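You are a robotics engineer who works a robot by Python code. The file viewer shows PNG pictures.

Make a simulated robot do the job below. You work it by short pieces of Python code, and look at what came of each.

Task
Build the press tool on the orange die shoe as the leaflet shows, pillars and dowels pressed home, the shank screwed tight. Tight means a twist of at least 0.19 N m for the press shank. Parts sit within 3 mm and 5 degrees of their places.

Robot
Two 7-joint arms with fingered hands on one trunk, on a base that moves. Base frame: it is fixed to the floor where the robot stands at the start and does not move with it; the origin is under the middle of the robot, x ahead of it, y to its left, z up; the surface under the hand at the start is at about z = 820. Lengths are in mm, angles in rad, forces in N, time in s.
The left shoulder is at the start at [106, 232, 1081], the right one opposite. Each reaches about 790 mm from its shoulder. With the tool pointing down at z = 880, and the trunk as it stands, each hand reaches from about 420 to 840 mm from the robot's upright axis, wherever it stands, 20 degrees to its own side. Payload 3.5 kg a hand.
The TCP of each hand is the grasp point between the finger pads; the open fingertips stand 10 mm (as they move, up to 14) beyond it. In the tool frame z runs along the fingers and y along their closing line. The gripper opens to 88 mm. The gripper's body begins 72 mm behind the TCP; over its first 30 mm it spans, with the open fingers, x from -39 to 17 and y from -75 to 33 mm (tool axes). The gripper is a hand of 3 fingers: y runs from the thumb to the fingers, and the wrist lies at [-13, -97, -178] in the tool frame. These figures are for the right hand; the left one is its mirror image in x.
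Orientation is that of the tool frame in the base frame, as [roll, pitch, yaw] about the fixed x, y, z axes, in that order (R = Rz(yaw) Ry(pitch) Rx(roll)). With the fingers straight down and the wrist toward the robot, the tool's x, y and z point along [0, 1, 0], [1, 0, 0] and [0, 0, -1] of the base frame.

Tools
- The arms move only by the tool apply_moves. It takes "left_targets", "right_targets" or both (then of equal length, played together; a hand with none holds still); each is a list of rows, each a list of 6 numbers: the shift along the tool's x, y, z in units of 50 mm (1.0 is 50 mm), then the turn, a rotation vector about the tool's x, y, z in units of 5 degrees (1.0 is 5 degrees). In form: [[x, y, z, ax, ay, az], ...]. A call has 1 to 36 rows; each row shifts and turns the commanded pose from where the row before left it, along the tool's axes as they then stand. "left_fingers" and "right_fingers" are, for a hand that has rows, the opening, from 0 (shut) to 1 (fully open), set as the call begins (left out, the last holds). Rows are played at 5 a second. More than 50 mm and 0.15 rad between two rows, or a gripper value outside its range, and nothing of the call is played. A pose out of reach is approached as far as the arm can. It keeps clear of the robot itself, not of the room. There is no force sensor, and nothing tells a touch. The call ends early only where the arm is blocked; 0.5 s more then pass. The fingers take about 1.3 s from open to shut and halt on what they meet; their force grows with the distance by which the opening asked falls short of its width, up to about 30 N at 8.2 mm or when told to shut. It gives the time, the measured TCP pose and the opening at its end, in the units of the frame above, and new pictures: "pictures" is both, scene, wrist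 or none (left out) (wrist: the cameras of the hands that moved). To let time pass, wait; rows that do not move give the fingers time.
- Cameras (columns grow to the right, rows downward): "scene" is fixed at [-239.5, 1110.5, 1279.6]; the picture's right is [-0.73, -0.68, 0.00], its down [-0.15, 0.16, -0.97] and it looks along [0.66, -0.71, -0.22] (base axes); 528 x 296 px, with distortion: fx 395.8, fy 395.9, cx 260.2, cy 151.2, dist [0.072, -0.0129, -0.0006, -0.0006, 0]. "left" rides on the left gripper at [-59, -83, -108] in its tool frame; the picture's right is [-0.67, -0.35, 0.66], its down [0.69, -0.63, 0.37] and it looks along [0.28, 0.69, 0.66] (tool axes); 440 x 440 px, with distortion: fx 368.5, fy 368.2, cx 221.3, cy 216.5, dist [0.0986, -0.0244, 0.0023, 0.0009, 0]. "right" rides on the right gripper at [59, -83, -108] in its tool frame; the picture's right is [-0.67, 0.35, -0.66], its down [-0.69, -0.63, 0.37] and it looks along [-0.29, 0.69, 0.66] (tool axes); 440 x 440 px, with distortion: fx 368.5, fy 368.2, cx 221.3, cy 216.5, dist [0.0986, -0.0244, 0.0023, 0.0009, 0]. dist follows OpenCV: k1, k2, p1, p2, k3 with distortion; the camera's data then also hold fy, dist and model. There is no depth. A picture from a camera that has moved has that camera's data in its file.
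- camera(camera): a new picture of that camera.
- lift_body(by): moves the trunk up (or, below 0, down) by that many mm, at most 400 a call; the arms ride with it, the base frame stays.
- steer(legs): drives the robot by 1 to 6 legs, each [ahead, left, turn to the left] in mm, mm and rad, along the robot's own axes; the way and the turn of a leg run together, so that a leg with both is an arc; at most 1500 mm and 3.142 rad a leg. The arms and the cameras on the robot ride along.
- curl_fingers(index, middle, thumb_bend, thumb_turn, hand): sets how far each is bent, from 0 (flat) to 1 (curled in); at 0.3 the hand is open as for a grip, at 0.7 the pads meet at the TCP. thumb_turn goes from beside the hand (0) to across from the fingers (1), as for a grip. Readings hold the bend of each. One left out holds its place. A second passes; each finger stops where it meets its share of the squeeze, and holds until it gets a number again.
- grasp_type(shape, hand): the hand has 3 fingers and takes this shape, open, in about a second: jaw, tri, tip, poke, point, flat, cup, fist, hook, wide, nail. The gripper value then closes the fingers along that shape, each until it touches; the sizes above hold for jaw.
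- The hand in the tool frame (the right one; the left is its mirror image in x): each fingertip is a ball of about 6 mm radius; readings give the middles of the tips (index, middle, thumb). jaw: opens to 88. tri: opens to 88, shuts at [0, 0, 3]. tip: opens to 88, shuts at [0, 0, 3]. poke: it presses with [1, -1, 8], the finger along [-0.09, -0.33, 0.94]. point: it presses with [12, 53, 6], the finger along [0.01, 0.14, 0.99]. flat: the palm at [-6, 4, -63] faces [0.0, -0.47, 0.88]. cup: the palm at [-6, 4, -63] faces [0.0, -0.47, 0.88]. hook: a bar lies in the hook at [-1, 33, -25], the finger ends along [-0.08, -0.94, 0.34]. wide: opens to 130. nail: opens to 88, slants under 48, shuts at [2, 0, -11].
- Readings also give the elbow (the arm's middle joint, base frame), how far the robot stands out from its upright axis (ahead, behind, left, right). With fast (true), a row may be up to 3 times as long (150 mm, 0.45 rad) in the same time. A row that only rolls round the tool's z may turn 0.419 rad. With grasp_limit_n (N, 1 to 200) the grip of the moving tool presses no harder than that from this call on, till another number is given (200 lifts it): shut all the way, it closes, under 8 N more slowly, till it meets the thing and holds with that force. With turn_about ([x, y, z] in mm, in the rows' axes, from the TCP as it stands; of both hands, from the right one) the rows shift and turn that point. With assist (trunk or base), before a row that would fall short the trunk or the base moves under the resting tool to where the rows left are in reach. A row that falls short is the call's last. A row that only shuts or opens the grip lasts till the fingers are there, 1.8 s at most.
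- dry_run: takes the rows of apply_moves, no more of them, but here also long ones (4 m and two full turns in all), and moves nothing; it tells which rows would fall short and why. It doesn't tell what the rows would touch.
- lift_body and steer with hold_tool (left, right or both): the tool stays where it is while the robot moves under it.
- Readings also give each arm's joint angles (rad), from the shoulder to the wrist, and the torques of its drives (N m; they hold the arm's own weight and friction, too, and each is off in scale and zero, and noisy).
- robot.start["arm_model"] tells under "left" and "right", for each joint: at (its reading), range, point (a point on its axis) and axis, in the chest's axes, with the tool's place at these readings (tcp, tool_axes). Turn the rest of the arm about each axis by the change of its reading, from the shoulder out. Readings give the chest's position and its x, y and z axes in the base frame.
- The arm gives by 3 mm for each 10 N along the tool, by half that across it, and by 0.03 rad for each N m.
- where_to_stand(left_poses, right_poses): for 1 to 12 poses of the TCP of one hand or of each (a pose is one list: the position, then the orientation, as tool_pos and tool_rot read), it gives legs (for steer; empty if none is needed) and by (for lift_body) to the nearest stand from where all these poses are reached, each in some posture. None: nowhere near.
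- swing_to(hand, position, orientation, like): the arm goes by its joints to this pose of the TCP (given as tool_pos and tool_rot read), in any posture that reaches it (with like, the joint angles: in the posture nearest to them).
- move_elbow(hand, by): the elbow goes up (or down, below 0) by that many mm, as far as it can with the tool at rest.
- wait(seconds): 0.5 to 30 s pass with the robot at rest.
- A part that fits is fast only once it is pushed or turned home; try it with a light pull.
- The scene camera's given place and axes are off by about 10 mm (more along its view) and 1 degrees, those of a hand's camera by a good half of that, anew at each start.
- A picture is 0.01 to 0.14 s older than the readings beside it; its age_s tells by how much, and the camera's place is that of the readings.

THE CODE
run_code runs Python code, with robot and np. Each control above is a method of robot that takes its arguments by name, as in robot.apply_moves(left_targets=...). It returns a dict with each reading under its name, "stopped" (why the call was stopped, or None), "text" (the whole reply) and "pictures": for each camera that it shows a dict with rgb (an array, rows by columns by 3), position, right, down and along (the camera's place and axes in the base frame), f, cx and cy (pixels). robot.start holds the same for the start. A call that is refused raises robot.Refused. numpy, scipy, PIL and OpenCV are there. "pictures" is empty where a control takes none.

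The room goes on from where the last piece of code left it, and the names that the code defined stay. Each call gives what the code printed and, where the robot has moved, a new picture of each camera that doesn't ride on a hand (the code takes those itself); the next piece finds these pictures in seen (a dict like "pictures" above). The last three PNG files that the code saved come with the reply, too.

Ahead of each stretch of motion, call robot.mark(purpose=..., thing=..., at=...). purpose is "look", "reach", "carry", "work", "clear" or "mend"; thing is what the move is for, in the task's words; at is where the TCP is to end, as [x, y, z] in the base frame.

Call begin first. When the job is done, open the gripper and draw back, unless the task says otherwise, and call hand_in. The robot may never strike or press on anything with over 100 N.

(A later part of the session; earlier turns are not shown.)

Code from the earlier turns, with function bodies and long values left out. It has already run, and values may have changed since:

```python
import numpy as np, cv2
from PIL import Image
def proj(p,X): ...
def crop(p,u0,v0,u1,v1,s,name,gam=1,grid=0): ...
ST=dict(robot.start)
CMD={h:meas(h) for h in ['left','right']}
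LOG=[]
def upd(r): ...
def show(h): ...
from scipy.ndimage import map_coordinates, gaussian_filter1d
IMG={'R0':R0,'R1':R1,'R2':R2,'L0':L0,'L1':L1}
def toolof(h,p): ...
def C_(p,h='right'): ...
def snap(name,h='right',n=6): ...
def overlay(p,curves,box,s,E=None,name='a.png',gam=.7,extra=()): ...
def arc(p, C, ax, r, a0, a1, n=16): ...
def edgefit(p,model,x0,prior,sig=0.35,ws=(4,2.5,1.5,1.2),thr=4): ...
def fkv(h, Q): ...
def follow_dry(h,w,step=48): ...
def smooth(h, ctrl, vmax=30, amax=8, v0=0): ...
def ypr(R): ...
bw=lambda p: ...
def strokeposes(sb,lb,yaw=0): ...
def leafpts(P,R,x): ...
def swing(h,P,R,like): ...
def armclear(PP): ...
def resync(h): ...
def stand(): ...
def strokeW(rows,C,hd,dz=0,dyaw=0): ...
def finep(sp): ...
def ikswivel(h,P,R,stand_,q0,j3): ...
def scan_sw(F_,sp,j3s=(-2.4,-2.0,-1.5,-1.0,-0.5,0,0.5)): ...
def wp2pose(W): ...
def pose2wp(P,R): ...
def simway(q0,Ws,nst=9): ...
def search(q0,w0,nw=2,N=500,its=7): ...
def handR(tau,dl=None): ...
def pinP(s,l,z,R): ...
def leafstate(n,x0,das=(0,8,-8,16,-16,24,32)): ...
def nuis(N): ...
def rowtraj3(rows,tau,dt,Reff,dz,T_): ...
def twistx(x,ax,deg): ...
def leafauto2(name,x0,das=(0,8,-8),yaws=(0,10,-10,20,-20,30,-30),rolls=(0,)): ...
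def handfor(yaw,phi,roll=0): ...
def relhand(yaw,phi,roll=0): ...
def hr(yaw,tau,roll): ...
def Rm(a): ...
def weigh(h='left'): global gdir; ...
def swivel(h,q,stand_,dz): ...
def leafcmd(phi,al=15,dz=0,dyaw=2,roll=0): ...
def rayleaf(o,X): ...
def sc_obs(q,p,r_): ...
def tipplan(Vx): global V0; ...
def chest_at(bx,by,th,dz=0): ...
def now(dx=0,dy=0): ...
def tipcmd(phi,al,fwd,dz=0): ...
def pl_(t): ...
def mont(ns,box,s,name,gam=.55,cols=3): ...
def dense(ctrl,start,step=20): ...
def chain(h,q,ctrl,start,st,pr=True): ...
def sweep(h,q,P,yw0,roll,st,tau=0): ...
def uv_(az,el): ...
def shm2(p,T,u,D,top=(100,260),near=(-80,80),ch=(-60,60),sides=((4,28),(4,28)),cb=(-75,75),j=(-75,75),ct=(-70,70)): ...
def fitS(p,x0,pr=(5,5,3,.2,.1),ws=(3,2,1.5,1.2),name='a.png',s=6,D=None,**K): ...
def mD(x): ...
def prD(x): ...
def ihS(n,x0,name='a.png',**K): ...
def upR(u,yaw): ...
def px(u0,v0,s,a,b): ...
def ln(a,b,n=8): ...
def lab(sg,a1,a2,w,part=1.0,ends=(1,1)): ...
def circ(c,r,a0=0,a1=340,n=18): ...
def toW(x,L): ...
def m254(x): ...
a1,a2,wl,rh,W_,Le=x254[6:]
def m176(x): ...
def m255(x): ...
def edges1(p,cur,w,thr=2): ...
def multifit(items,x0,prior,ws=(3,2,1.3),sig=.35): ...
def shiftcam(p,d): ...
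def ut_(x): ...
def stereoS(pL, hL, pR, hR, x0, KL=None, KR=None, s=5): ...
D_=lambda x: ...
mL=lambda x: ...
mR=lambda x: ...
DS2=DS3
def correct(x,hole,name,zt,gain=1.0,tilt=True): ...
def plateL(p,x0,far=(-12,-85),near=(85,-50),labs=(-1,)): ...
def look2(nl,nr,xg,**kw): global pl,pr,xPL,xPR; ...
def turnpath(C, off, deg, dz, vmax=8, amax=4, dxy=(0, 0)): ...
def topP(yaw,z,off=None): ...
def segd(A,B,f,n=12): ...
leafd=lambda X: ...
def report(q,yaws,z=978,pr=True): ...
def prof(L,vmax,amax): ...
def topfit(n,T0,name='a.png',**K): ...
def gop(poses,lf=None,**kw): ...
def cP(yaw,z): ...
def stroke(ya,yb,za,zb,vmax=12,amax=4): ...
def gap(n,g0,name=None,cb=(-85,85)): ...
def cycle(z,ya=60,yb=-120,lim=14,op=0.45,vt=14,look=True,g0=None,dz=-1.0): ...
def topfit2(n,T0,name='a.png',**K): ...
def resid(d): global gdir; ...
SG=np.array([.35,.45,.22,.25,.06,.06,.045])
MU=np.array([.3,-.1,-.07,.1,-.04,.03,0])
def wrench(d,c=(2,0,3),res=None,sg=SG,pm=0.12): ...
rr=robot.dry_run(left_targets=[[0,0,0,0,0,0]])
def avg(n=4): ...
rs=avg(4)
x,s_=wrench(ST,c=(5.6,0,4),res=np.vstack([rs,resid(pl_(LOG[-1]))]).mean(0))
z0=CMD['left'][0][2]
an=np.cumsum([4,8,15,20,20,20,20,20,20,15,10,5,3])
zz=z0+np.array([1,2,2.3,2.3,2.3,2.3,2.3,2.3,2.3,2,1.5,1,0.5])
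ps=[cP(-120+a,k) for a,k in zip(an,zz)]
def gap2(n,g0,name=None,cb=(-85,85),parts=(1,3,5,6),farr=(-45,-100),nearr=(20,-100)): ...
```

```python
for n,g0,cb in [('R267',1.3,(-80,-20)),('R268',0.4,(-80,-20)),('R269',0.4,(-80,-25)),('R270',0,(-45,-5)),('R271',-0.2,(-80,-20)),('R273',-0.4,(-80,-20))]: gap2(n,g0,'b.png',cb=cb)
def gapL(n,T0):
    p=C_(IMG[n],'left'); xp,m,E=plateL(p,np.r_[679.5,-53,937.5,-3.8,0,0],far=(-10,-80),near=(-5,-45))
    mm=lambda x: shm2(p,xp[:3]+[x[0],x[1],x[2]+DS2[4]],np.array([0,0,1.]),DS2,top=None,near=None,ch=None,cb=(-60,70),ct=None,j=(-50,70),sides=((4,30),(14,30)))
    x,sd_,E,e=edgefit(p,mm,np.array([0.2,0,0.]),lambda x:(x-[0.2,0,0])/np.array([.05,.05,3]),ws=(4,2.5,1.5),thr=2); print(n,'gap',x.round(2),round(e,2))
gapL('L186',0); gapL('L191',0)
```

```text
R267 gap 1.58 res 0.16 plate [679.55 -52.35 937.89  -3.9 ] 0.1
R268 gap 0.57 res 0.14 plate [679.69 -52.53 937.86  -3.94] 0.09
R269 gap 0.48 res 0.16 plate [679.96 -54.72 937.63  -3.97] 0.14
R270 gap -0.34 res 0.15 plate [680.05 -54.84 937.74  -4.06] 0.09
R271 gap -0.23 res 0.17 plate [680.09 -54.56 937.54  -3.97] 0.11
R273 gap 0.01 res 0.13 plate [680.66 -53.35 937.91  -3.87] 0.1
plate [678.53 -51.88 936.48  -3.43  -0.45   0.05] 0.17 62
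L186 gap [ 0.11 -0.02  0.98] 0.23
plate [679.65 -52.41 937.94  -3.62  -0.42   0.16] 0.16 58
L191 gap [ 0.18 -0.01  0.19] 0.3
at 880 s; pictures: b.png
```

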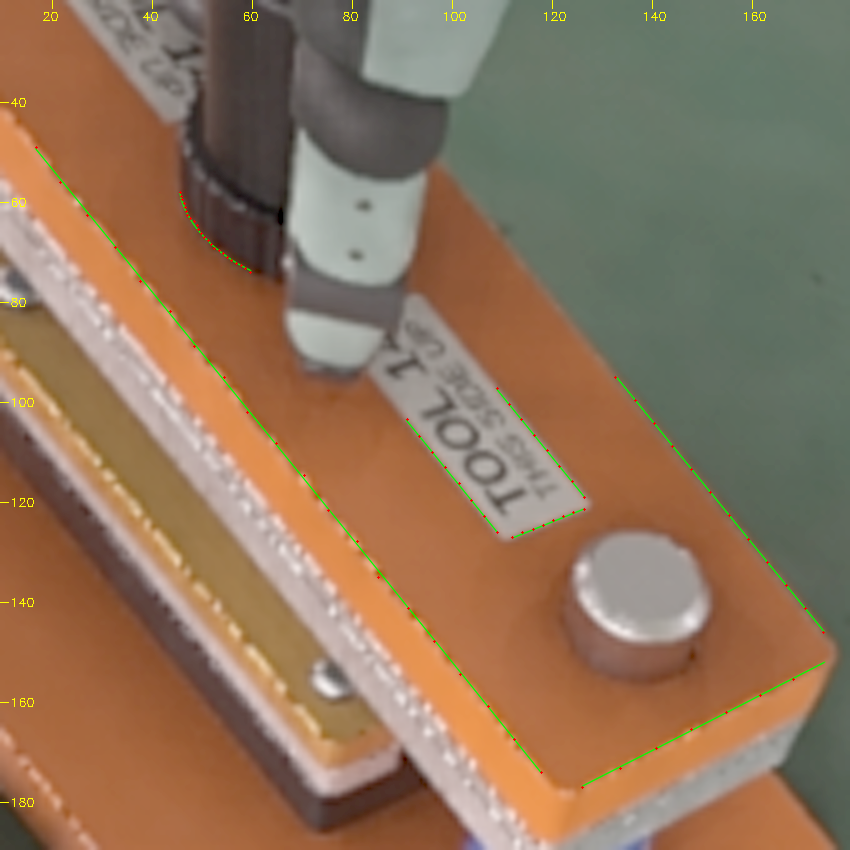

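```python
robot.mark(purpose='work',thing='press shank',at=[680,-53,949])
z=947.5
r=gop([cP(60,z)],lf=0,grasp_limit_n=20); print(ST['left_fingertips'],wrench(r)[0].round(2))
pl=snap('L192','left'); pr=snap('R274','right')
r=gop(stroke(60,37.5,z,z,vmax=6,amax=3)); print(ST['left_fingertips'],wrench(r)[0].round(2)); r1=resid(r)
pl=snap('L193','left'); pr=snap('R275','right')
mont(['L192','L193'],(150,215,300,365),5,'a.png',gam=.5,cols=2); mont(['R274','R275'],(30,25,110,105),9,'b.png',gam=.45,cols=2)
```

```text
left t 881.5 pos [680.5 -54.1 949.3] err [-9.54 -4.1   1.8 ] deg [-0.04 -0.37 -0.46] w 26.8 q [ 2.25  0.39 -1.81  1.22  2.33 -2.04  2.9 ]
[[-5.0, 18.9, 3.3], [9.2, 17.3, 2.6], [-0.3, -20.3, 2.3]] [ 0.7   0.31 -1.25  0.1  -0.03  0.01]
L192 tool [678.49 -53.46 949.12] err [-11.55  -3.46   1.62] [-0.08 -0.27 -0.41] tips [[-5.0, 18.9, 3.3], [9.2, 17.3, 2.6], [-0.3, -20.3, 2.3]]
R274 tool [ 596.45 -246.26 1039.09] err [-5.54 -1.69 -0.91] [ 0.06 -0.12 -0.17] tips [[4.8, 28.3, 3.0], [-9.1, 28.5, 3.3], [-0.6, -29.4, 1.7]]
left t 883.0 pos [680.4 -54.1 949.6] err [-9.21 -3.5   2.1 ] deg [ 0.29 -0.18  0.44] w 23.4 q [ 2.19  0.53 -1.69  1.44  2.03 -1.9   2.61]
[[-4.4, 17.5, 2.7], [10.7, 16.0, 3.0], [-5.0, -18.6, 1.5]] [ 2.11 -0.89 -0.64 -0.01  0.02  0.15]
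L193 tool [680.47 -52.96 948.6 ] err [-9.14 -2.36  1.1 ] [ 0.2  -0.12  0.21] tips [[-4.4, 17.5, 2.7], [10.7, 16.0, 3.0], [-5.0, -18.6, 1.5]]
R275 tool [ 596.63 -246.28 1039.09] err [-5.35 -1.7  -0.91] [ 0.06 -0.12 -0.19] tips [[4.8, 28.3, 3.0], [-9.1, 28.5, 3.3], [-0.6, -29.4, 1.7]]
at 883 s; pictures: scene, a.png, b.png
```

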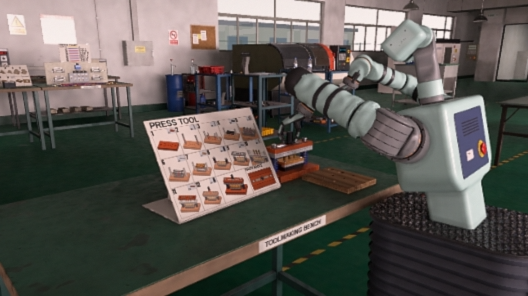

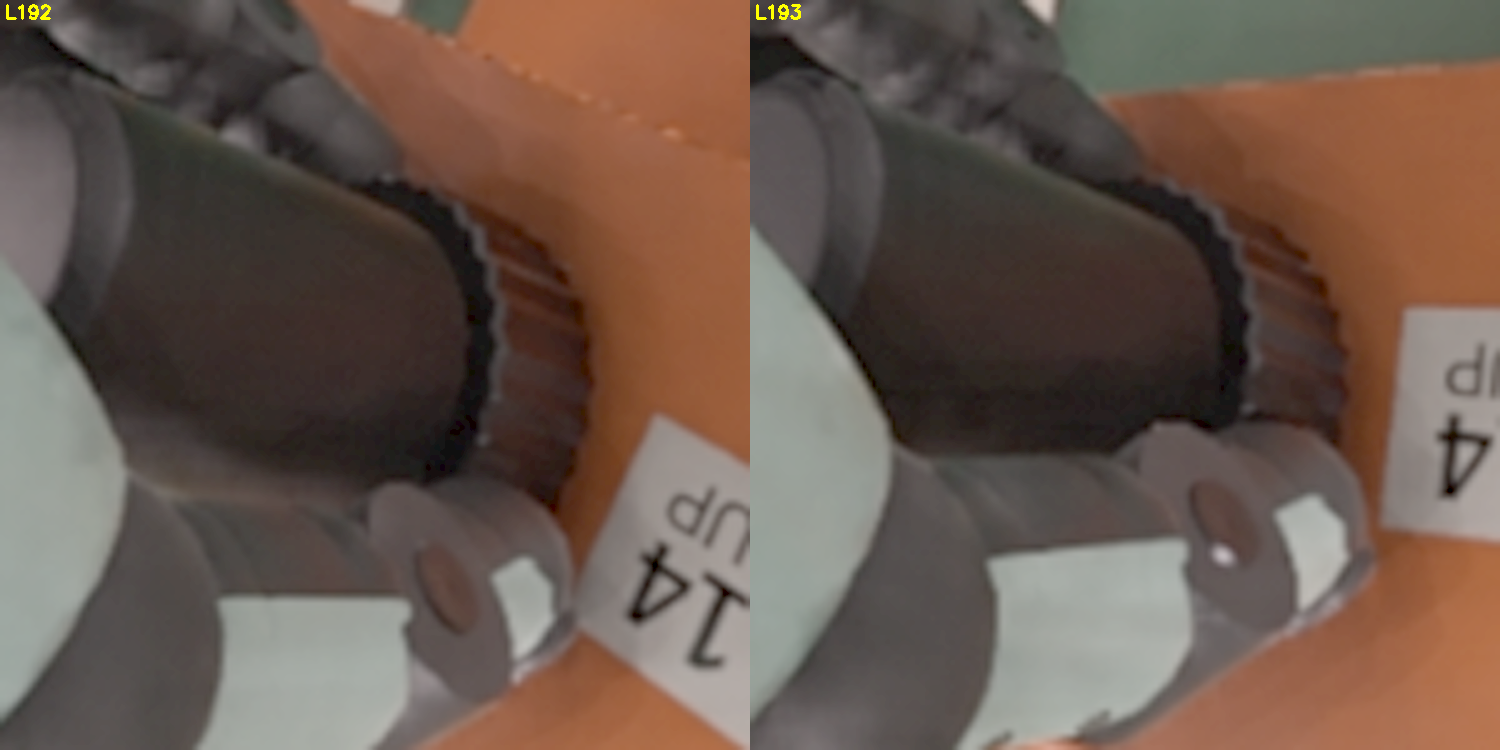

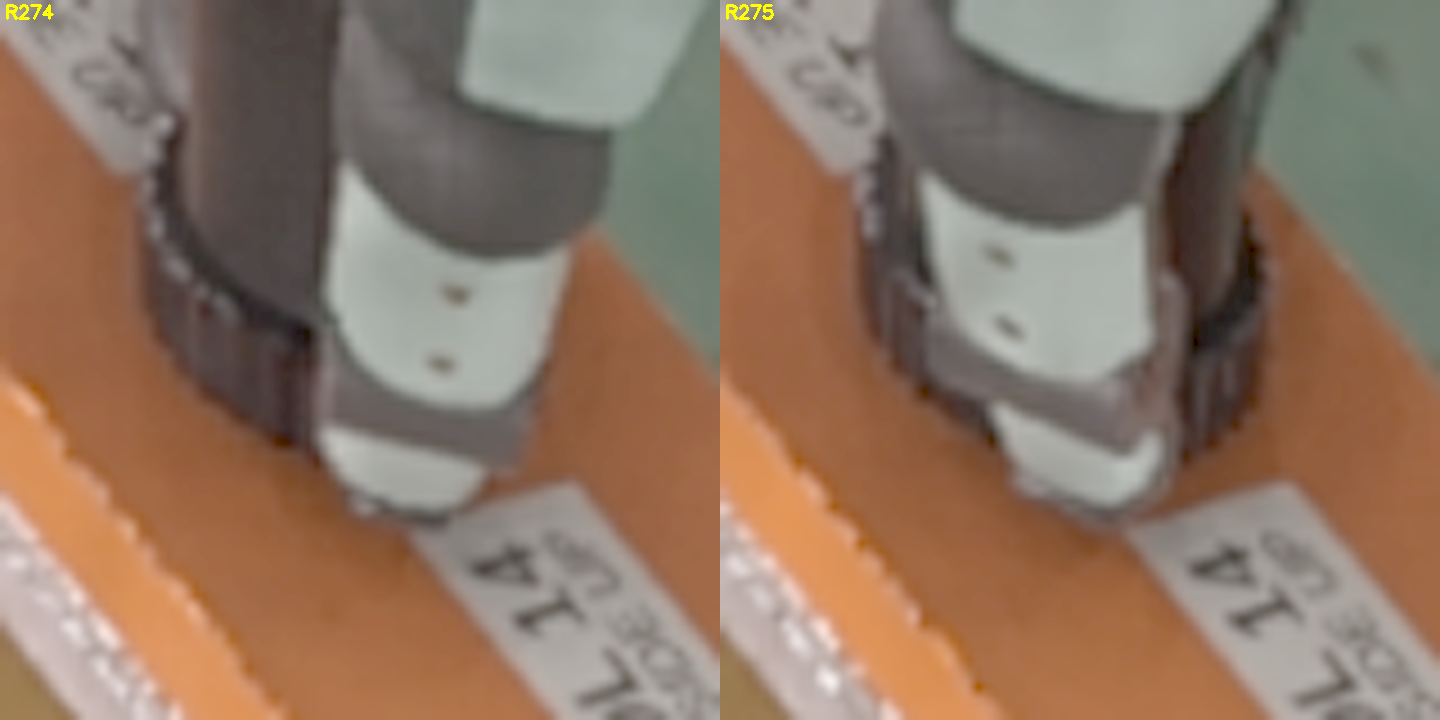

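```python
rs=avg(4); RS1=np.vstack([r1,rs])
for a in RS1: print(wrench(ST,c=(0.3,0,4),res=a)[0].round(2))
print('mean',wrench(ST,c=(0.3,0,4),res=RS1.mean(0),sg=SG/2)[0].round(3),wrench(ST,c=(0.3,0,4),res=RS1.mean(0),sg=SG/2)[1].round(3)); show('left')
pl=snap('L194','left')
def knurl(n,name=None):
    # phase of the ribs on the collar's top edge, in degrees about the upright (base frame), modulo 15
    p=C_(IMG[n],'left'); P_,R_=toolof('left',IMG[n]); return p,P_,R_
mont(['L193','L194'],(150,215,300,365),5,'a.png',gam=.5,cols=2)
```

```text
t 885.0 mean [ 0.12  0.24 -0.66  0.22  0.13 -0.44 -0.27] sd [0.19 0.44 0.25 0.13 0.04 0.13 0.04] [[-5.8, 17.1, 3.3], [8.9, 16.2, 3.2], [2.5, -20.2, 2.0]]
[ 2.1  -0.88 -0.64 -0.01  0.02  0.15]
[ 2.34  0.09 -0.06 -0.02  0.05  0.13]
[ 4.62  0.12 -1.   -0.04  0.04  0.14]
[ 3.19  0.26 -0.95  0.02  0.03  0.18]
[ 3.17  0.9  -0.3   0.11  0.03  0.24]
mean [ 2.69  0.14 -0.59  0.02  0.11  0.13] [0.58 0.3  0.29 0.07 0.1  0.06]
left t 885.0 pos [680.2 -53.8 949.2] err [-9.41 -3.2   1.7 ] deg [ 0.19 -0.33  0.33] w 22.8 q [ 2.19  0.53 -1.69  1.44  2.03 -1.9   2.61]
L194 tool [680.58 -53.35 948.64] err [-9.03 -2.75  1.14] [ 0.21 -0.17  0.37] tips [[-5.8, 17.1, 3.3], [8.9, 16.2, 3.2], [2.5, -20.2, 2.0]]
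at 885 s; pictures: scene, a.png
```

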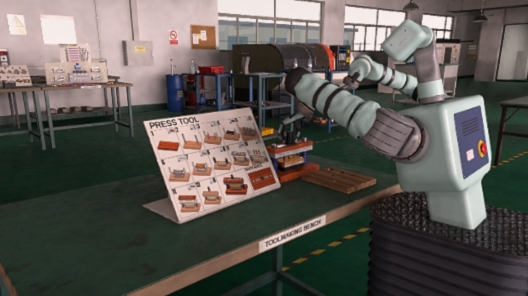

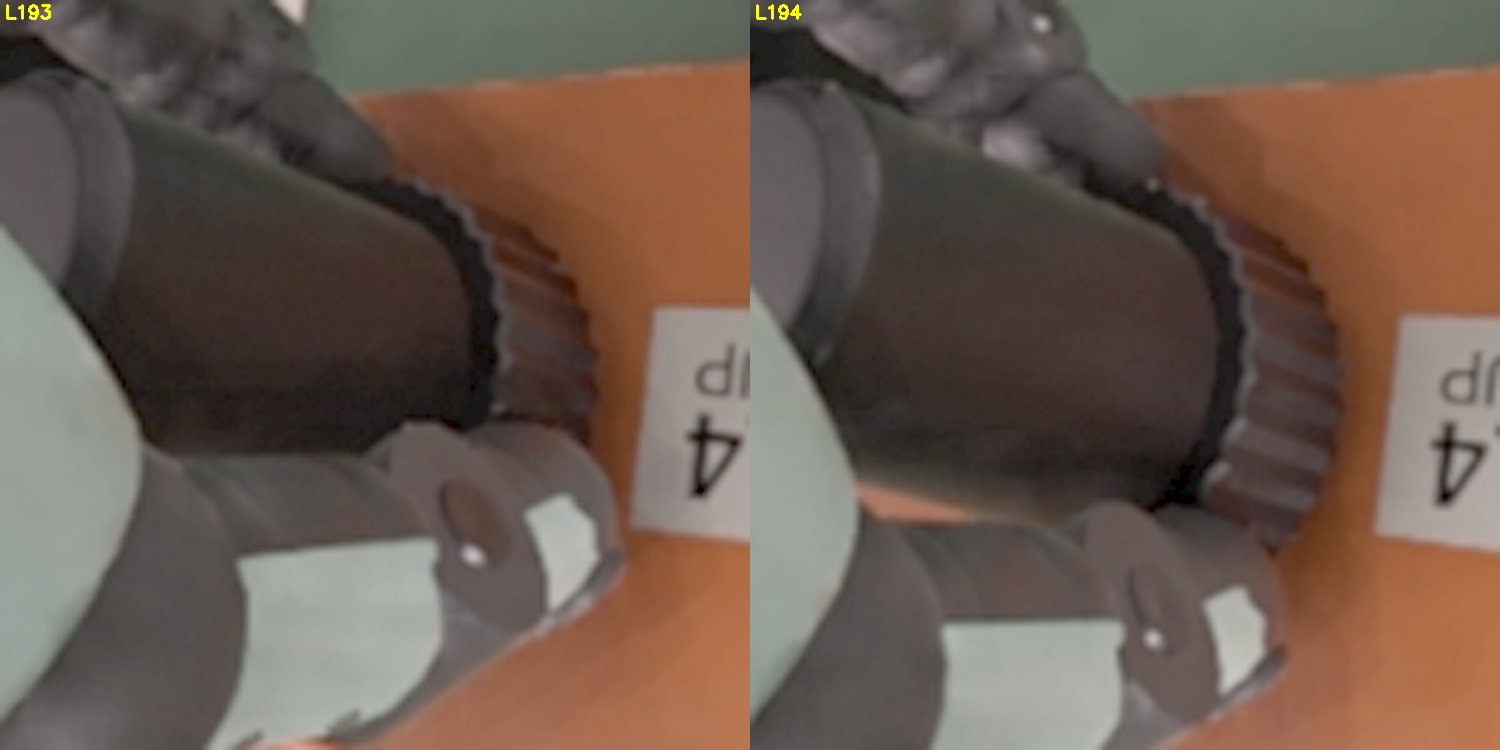

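```python
L_=[pl_(t) for t in LOG[-26:]]
for d in L_:
    x,s_=wrench(d,c=(1.5,0,2.7),pm=0.04); e_=None
    print(d['t'],np.round(ypr(Rm(d['left_tool_rot']))[0],1),d['left_gripper_width'],'F',x[:3].round(1),'Mz',x[5].round(2),'+-',s_[5].round(2))
x,s_=wrench(ST,c=(0.5,0,2.7),res=RS1.mean(0),sg=SG/2,pm=0.04); print('held',x.round(3),s_.round(3))
```

```text
795.9 -33.6 33.6 F [ 0.  -0.4  0.2] Mz -0.07 +- 0.06
801.3 59.4 42.7 F [-0.6  0.2  0.7] Mz 0.02 +- 0.06
801.7 59.4 42.7 F [ 0.2 -0.2 -0.4] Mz 0.09 +- 0.06
803.6 59.4 19.1 F [ 0.7  1.  -0.7] Mz -0.03 +- 0.06
807.8 -120.7 17.9 F [6.  1.  0.8] Mz -0.01 +- 0.05
811.9 59.7 38.9 F [ 0.1 -0.2 -0.2] Mz 0.05 +- 0.06
816.8 -120.5 15.4 F [ 2.1 -0.9  0.6] Mz -0.04 +- 0.05
820.8 59.8 39.1 F [ 0.   0.3 -0.5] Mz 0.01 +- 0.06
825.6 -120.7 18.7 F [-0.1  2.2  0.4] Mz 0.03 +- 0.05
829.6 59.7 39.7 F [ 0.5  0.1 -0.6] Mz -0.09 +- 0.06
834.2 -120.7 19.0 F [-1.4  1.9 -0.7] Mz 0.03 +- 0.05
838.3 59.8 39.7 F [ 0.5 -0.2 -0. ] Mz 0.01 +- 0.06
842.9 -120.9 15.6 F [-2.9  0.  -0.2] Mz 0.03 +- 0.05
847.0 59.4 37.6 F [-0.4 -0.3  0.2] Mz 0.06 +- 0.06
851.5 -120.5 17.9 F [-4.7  3.2  2.3] Mz 0.15 +- 0.05
855.7 59.6 38.3 F [0.1 0.2 0.8] Mz 0.02 +- 0.06
860.2 -120.7 16.0 F [-8.6  0.7  1.1] Mz 0.04 +- 0.05
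865.0 59.5 47.9 F [-0.2 -0.1  0.2] Mz -0.07 +- 0.06
865.8 59.5 47.9 F [-0.  -0.2 -0.2] Mz 0.07 +- 0.06
867.5 59.5 21.2 F [-0.2 -0.2 -1.6] Mz -0.02 +- 0.06
870.1 -30.3 21.2 F [-0.6 -2.8 -1.5] Mz -0.05 +- 0.06
871.8 -75.3 21.2 F [-2.4 -0.5 -0.7] Mz 0.06 +- 0.06
873.6 -120.2 19.8 F [ 3.2 -2.1 -2.7] Mz 0.1 +- 0.05
880.0 59.7 48.8 F [-0.1 -0.5 -1. ] Mz 0.04 +- 0.06
881.5 59.5 26.8 F [ 0.6 -0.  -1.1] Mz -0.02 +- 0.06
883.0 37.9 23.4 F [ 2.2 -0.8 -0.7] Mz 0.17 +- 0.06
held [ 3.21  0.08 -0.58  0.01  0.02  0.18] [0.3  0.22 0.27 0.04 0.04 0.04]
at 885 s; pictures: none, as the robot has not moved
```

```python
robot.mark(purpose='work',thing='press shank',at=[680,-53,949])
r=gop([cP(37.5,z)]+stroke(37.5,15,z,z,vmax=6,amax=3),lf=0,grasp_limit_n=30); r1=resid(r)
print(ST['left_fingertips'],wrench(r,c=(0.5,0,2.7),pm=0.04)[0].round(2))
pl=snap('L195','left'); pr=snap('R276','right')
rs=avg(3); RS2=np.vstack([r1,rs])
for a in RS2: print(wrench(ST,c=(0.5,0,2.7),res=a,pm=0.04)[0].round(2))
x,s_=wrench(ST,c=(0.5,0,2.7),res=RS2.mean(0),sg=SG/2,pm=0.04); print('held',x.round(3),s_.round(3)); show('left')
pl=snap('L196','left'); pr=snap('R277','right')
mont(['L195','L196'],(150,215,300,365),5,'a.png',gam=.5,cols=2); mont(['R276','R277'],(30,25,110,105),9,'b.png',gam=.45,cols=2)
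```

```text
left t 886.6 pos [679.5 -52.7 949.3] err [-9.56 -1.64  1.8 ] deg [ 0.15 -0.35  0.42] w 21.2 q [ 2.09  0.66 -1.56  1.6   1.77 -1.73  2.23]
[[-9.6, 16.7, 3.6], [11.0, 16.4, 2.4], [-2.1, -19.6, 2.0]] [-0.76  1.88  1.1   0.01 -0.01  0.38]
L195 tool [677.66 -52.74 947.74] err [-11.41  -1.68   0.24] [ 0.31 -0.19  0.43] tips [[-9.6, 16.7, 3.6], [11.0, 16.4, 2.4], [-2.1, -19.6, 2.0]]
R276 tool [ 595.94 -245.67 1039.44] err [-6.05 -1.1  -0.56] [ 0.04 -0.16 -0.16] tips [[4.8, 28.3, 3.0], [-9.1, 28.5, 3.3], [-0.6, -29.4, 1.7]]
t 888.1 mean [ 0.04 -0.86 -0.18  0.26 -0.16  0.22 -0.24] sd [0.04 0.46 0.2  0.67 0.19 0.15 0.03] [[-9.7, 15.9, 2.6], [9.0, 15.6, 2.3], [-2.5, -19.6, 1.9]]
[-0.76  1.88  1.1   0.01 -0.01  0.38]
[-1.38  1.98  1.65  0.    0.01  0.32]
[-1.26  1.33  1.13  0.01 -0.    0.34]
[-1.51 -0.45  1.45 -0.   -0.    0.39]
held [-1.22  1.22  1.32  0.01 -0.    0.36] [0.28 0.25 0.27 0.04 0.04 0.04]
left t 888.1 pos [679.7 -52.9 949.7] err [-9.36 -1.84  2.2 ] deg [ 0.1  -0.36  0.6 ] w 21.2 q [ 2.09  0.66 -1.56  1.6   1.77 -1.73  2.24]
L196 tool [677.97 -53.82 950.44] err [-11.09  -2.76   2.94] [ 0.24 -0.18  0.56] tips [[-9.7, 15.9, 2.6], [9.0, 15.6, 2.3], [-2.5, -19.6, 1.9]]
R277 tool [ 596.02 -245.64 1038.77] err [-5.96 -1.07 -1.23] [ 0.1  -0.11 -0.15] tips [[4.8, 28.3, 3.0], [-9.1, 28.5, 3.3], [-0.6, -29.4, 1.7]]
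at 888 s; pictures: scene, a.png, b.png
```

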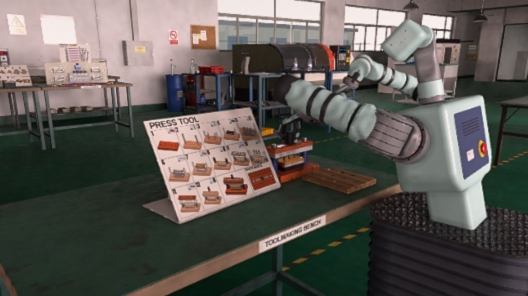

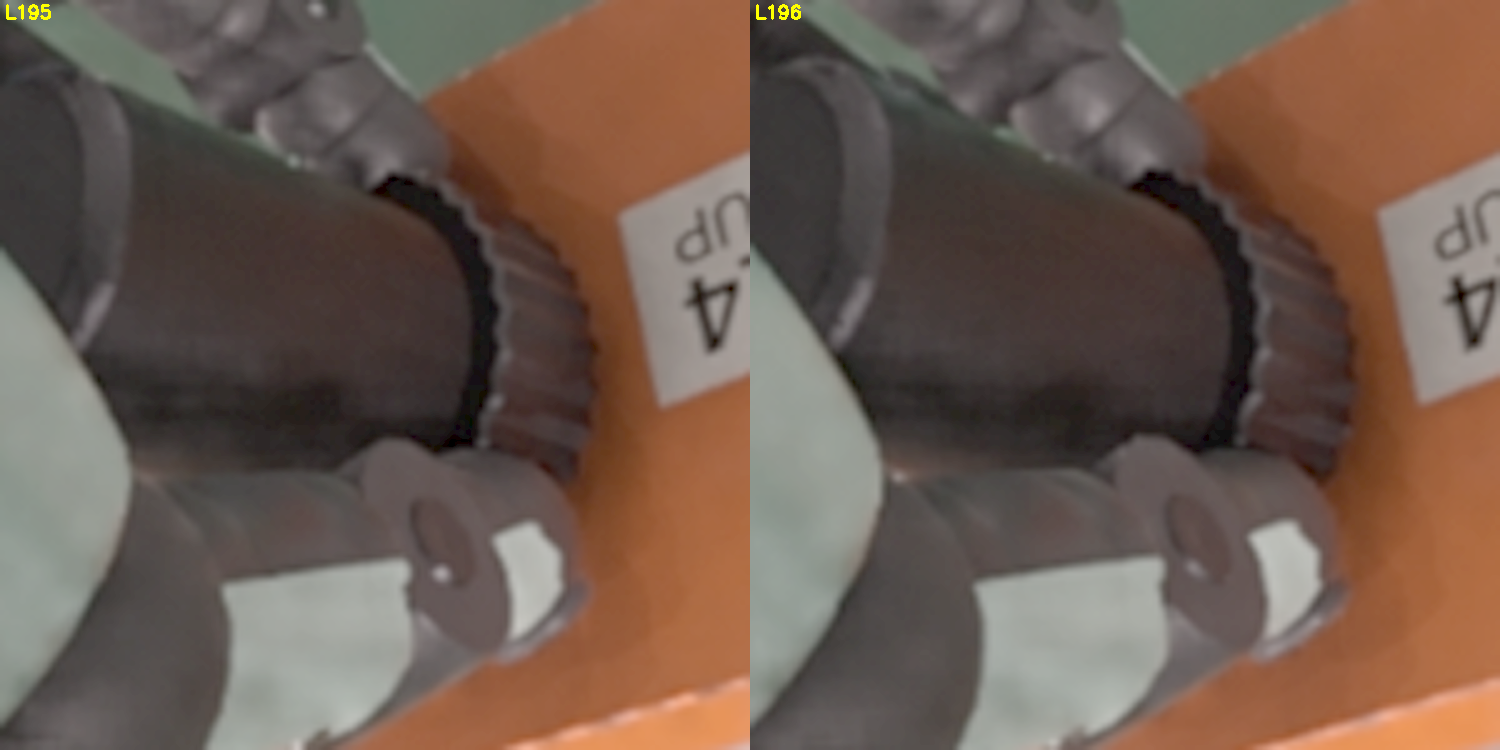

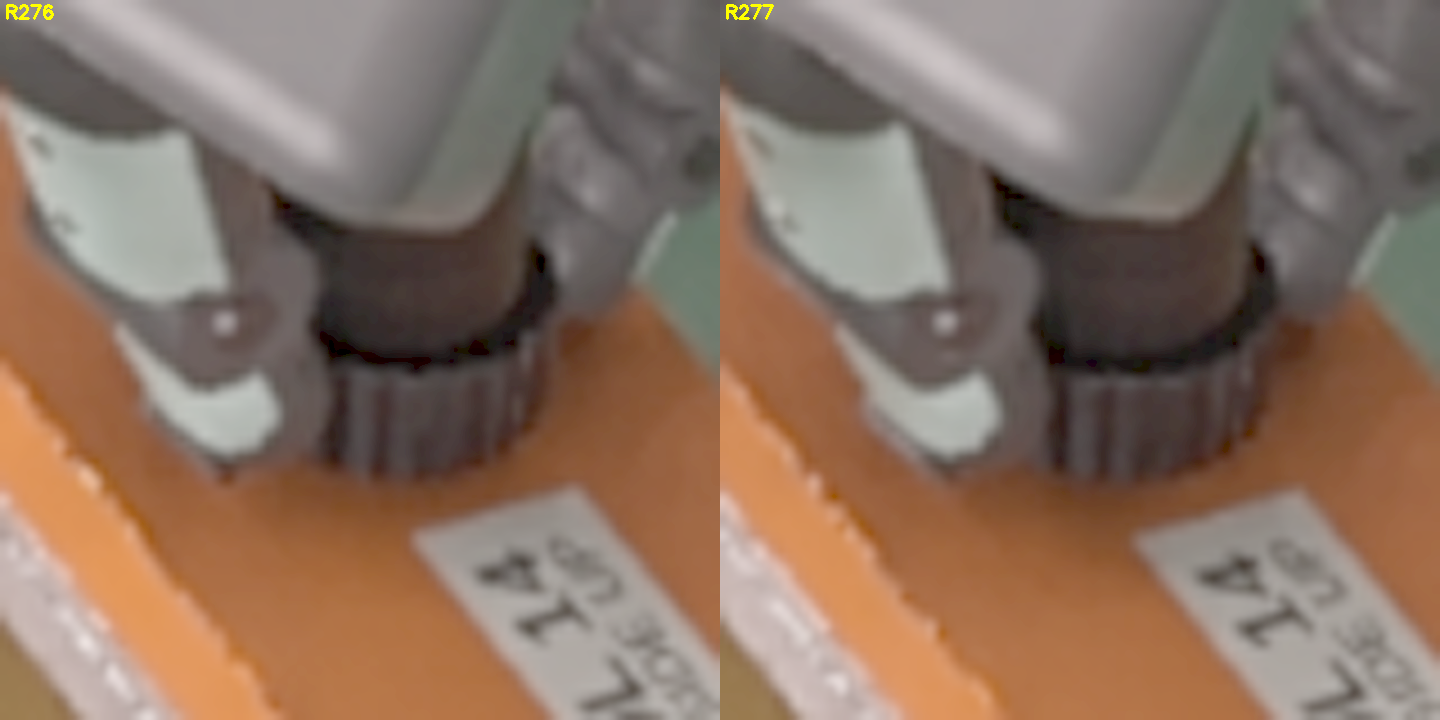

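```python
robot.mark(purpose='clear',thing='press shank',at=[580,20,1050])
P0,R0=CMD['left']
w=smooth('left',[(P0+[0,0,52],R0),(P0+[-12,6,78],R0),((588,22,1050),hr(8,0,0))],vmax=30,amax=7)
print(follow_dry('left',w)); print([np.round(a[0]).tolist() for a in w[:7]])
r=gop([CMD['left']]+[(a[0],a[1]) for a in w],lf=0.7,grasp_limit_n=200)
pl=snap('L197','left'); pr=snap('R278','right')
Image.fromarray(cv2.resize(pl['rgb'],None,fx=2,fy=2,interpolation=cv2.INTER_CUBIC)).save('a.png')
crop(pr,0,0,200,270,4,'b.png',gam=.7)
s=robot.camera(camera='scene')['pictures']['scene']
Image.fromarray(cv2.resize(s['rgb'],None,fx=2.5,fy=2.5,interpolation=cv2.INTER_CUBIC)).save('c.png')
gap2('R278',0,cb=(-80,80))
```

```text
(10, 'every row is in reach\nleft fingertips at the last pose, as now bent (base frame): [[596.0, 12.0, 1048.0], [593.0, 31.0, 1048.0], [560.0, 15.0, 1049.0]]')
[[689.0, -51.0, 955.0], [689.0, -51.0, 969.0], [689.0, -51.0, 989.0], [684.0, -49.0, 1016.0], [668.0, -40.0, 1032.0], [649.0, -27.0, 1041.0], [628.0, -10.0, 1046.0]]
left t 892.0 pos [ 578.5   20.9 1051.2] err [-9.5 -1.1  1.2] deg [ 0.03 -0.2  -0.43] w 60.3 q [ 2.27  1.07 -1.45  2.08  2.05 -1.84  2.21]
L197 tool [ 578.64   21.28 1049.73] err [-9.36 -0.72 -0.27] [-0.07 -0.17 -0.24] tips [[-5.1, 37.6, 4.3], [9.2, 37.2, 3.1], [-0.1, -37.3, 2.7]]
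R278 tool [ 596.19 -245.72 1038.75] err [-5.8  -1.15 -1.25] [ 0.11 -0.09 -0.15] tips [[4.8, 28.3, 3.0], [-9.1, 28.5, 3.3], [-0.6, -29.4, 1.7]]
R278 gap -0.37 res 0.13 plate [680.31 -53.74 937.69  -4.24] 0.14
at 892 s; pictures: scene, a.png, b.png, c.png
```

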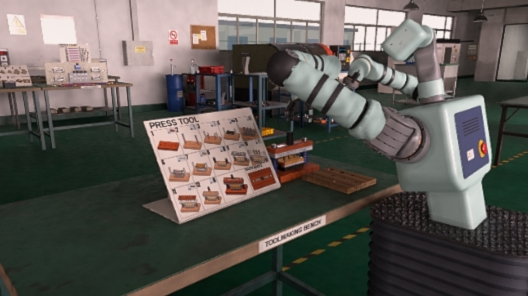

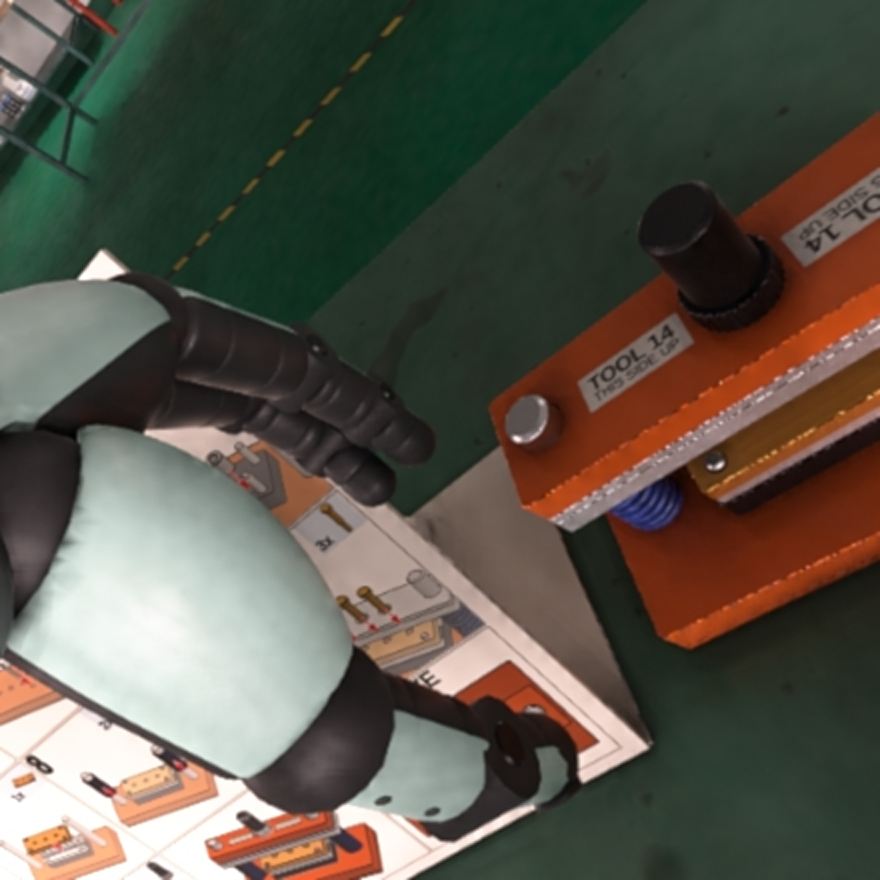

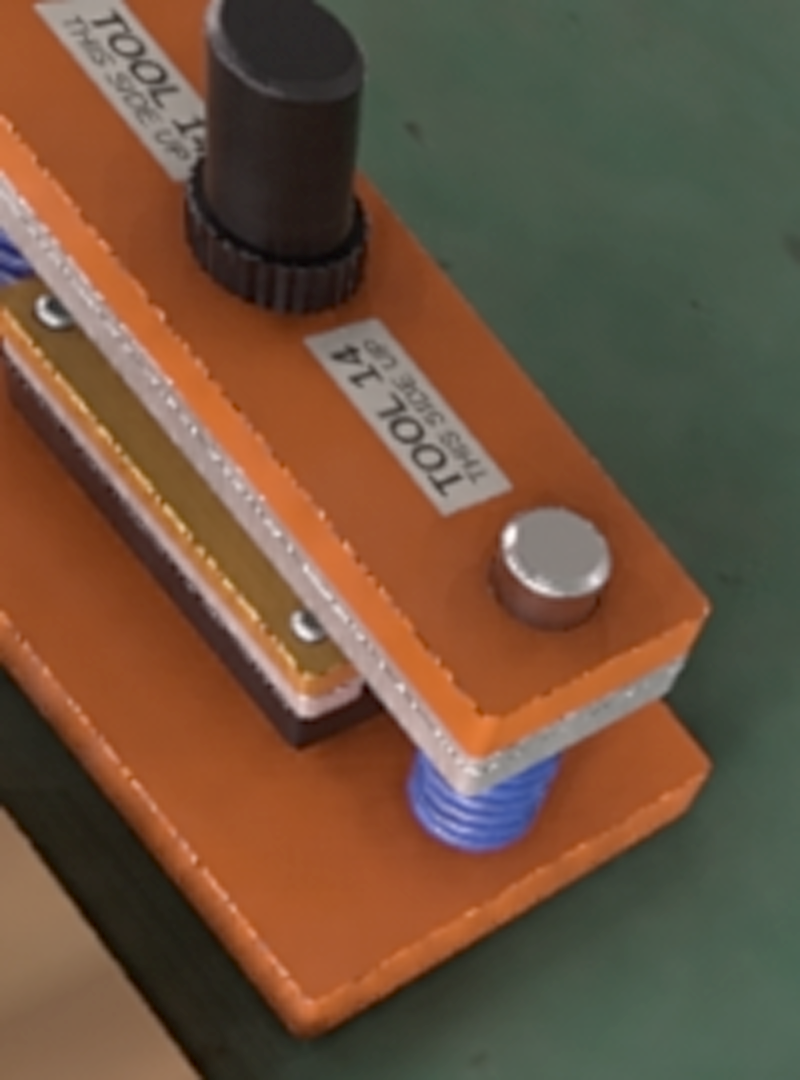

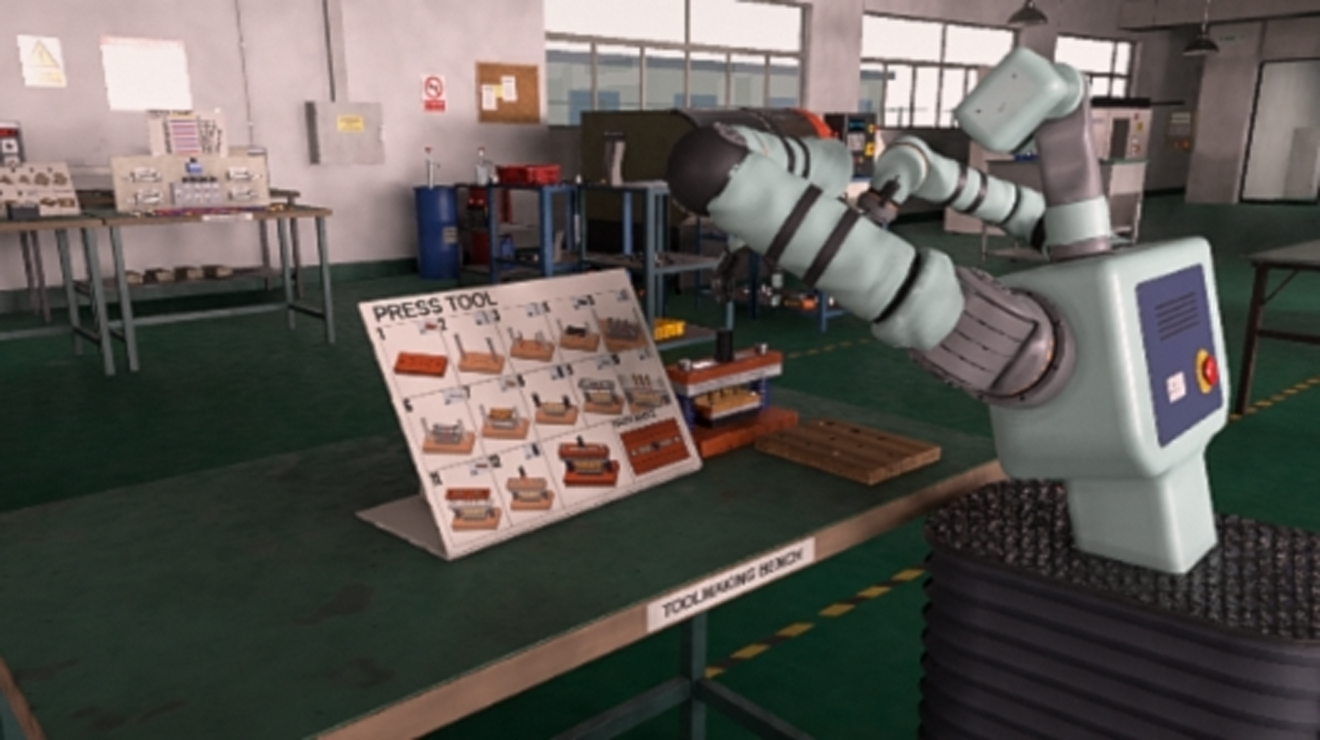

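```python
def ribs(n):
    p=C_(IMG[n],'right'); x0=np.r_[680.3,-53.3,937.8,-4,0,0]
    mp=lambda x: toW(x,lab(-1,a1,a2,wl)+[ln((W_,-45,0),(W_,-100,0),12),ln((-W_,-10,0),(-W_,-100,0),20),ln((24,-Le,0),(-24,-Le,0),8)])
    xp,_,_,_=edgefit(p,mp,x0,lambda x:(x-x0)/np.array([2,2,.3,1,.05,.05]),ws=(4,2.5,1.3),thr=3)
    az=np.arange(222,286,0.5); I=0
    for h in (3,4.5,6,7.5):
        U=proj(p,np.c_[xp[0]+.2+15.8*np.cos(np.radians(az)),xp[1]+15.8*np.sin(np.radians(az)),np.full(len(az),xp[2]+h)])
        I=I+map_coordinates(p['rgb'].astype(float).mean(2),[U[:,1],U[:,0]],order=3)
    I=I-gaussian_filter1d(I,16); c=(I*np.exp(-2j*np.pi*az/15)).sum(); return round(np.degrees(-np.angle(c))/24%15,1),round(abs(c)/len(az),1)
for n in ('R276','R277','R278'): print(n,ribs(n))
mont(['R276','R277','R278'],(35,35,105,95),7,'a.png',gam=.45,cols=3)
print(ST['left_gripper_width'],ST['right_gripper_width'],ST['left_tool_pos'],ST['right_tool_pos'])
```

```text
R276 (np.float64(6.9), np.float64(3.6))
R277 (np.float64(6.3), np.float64(3.6))
R278 (np.float64(6.1), np.float64(4.0))
60.3 43.7 [578.5, 20.9, 1051.2] [596.6, -245.5, 1039.0]
at 892 s; pictures: a.png
```

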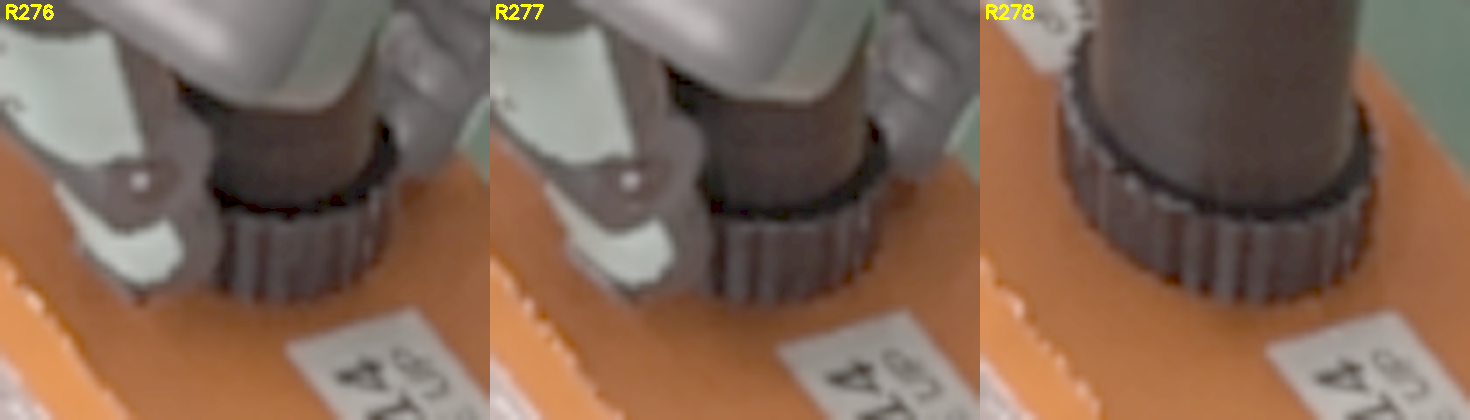

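Request:
hand_in()

```text
Handed in.
```

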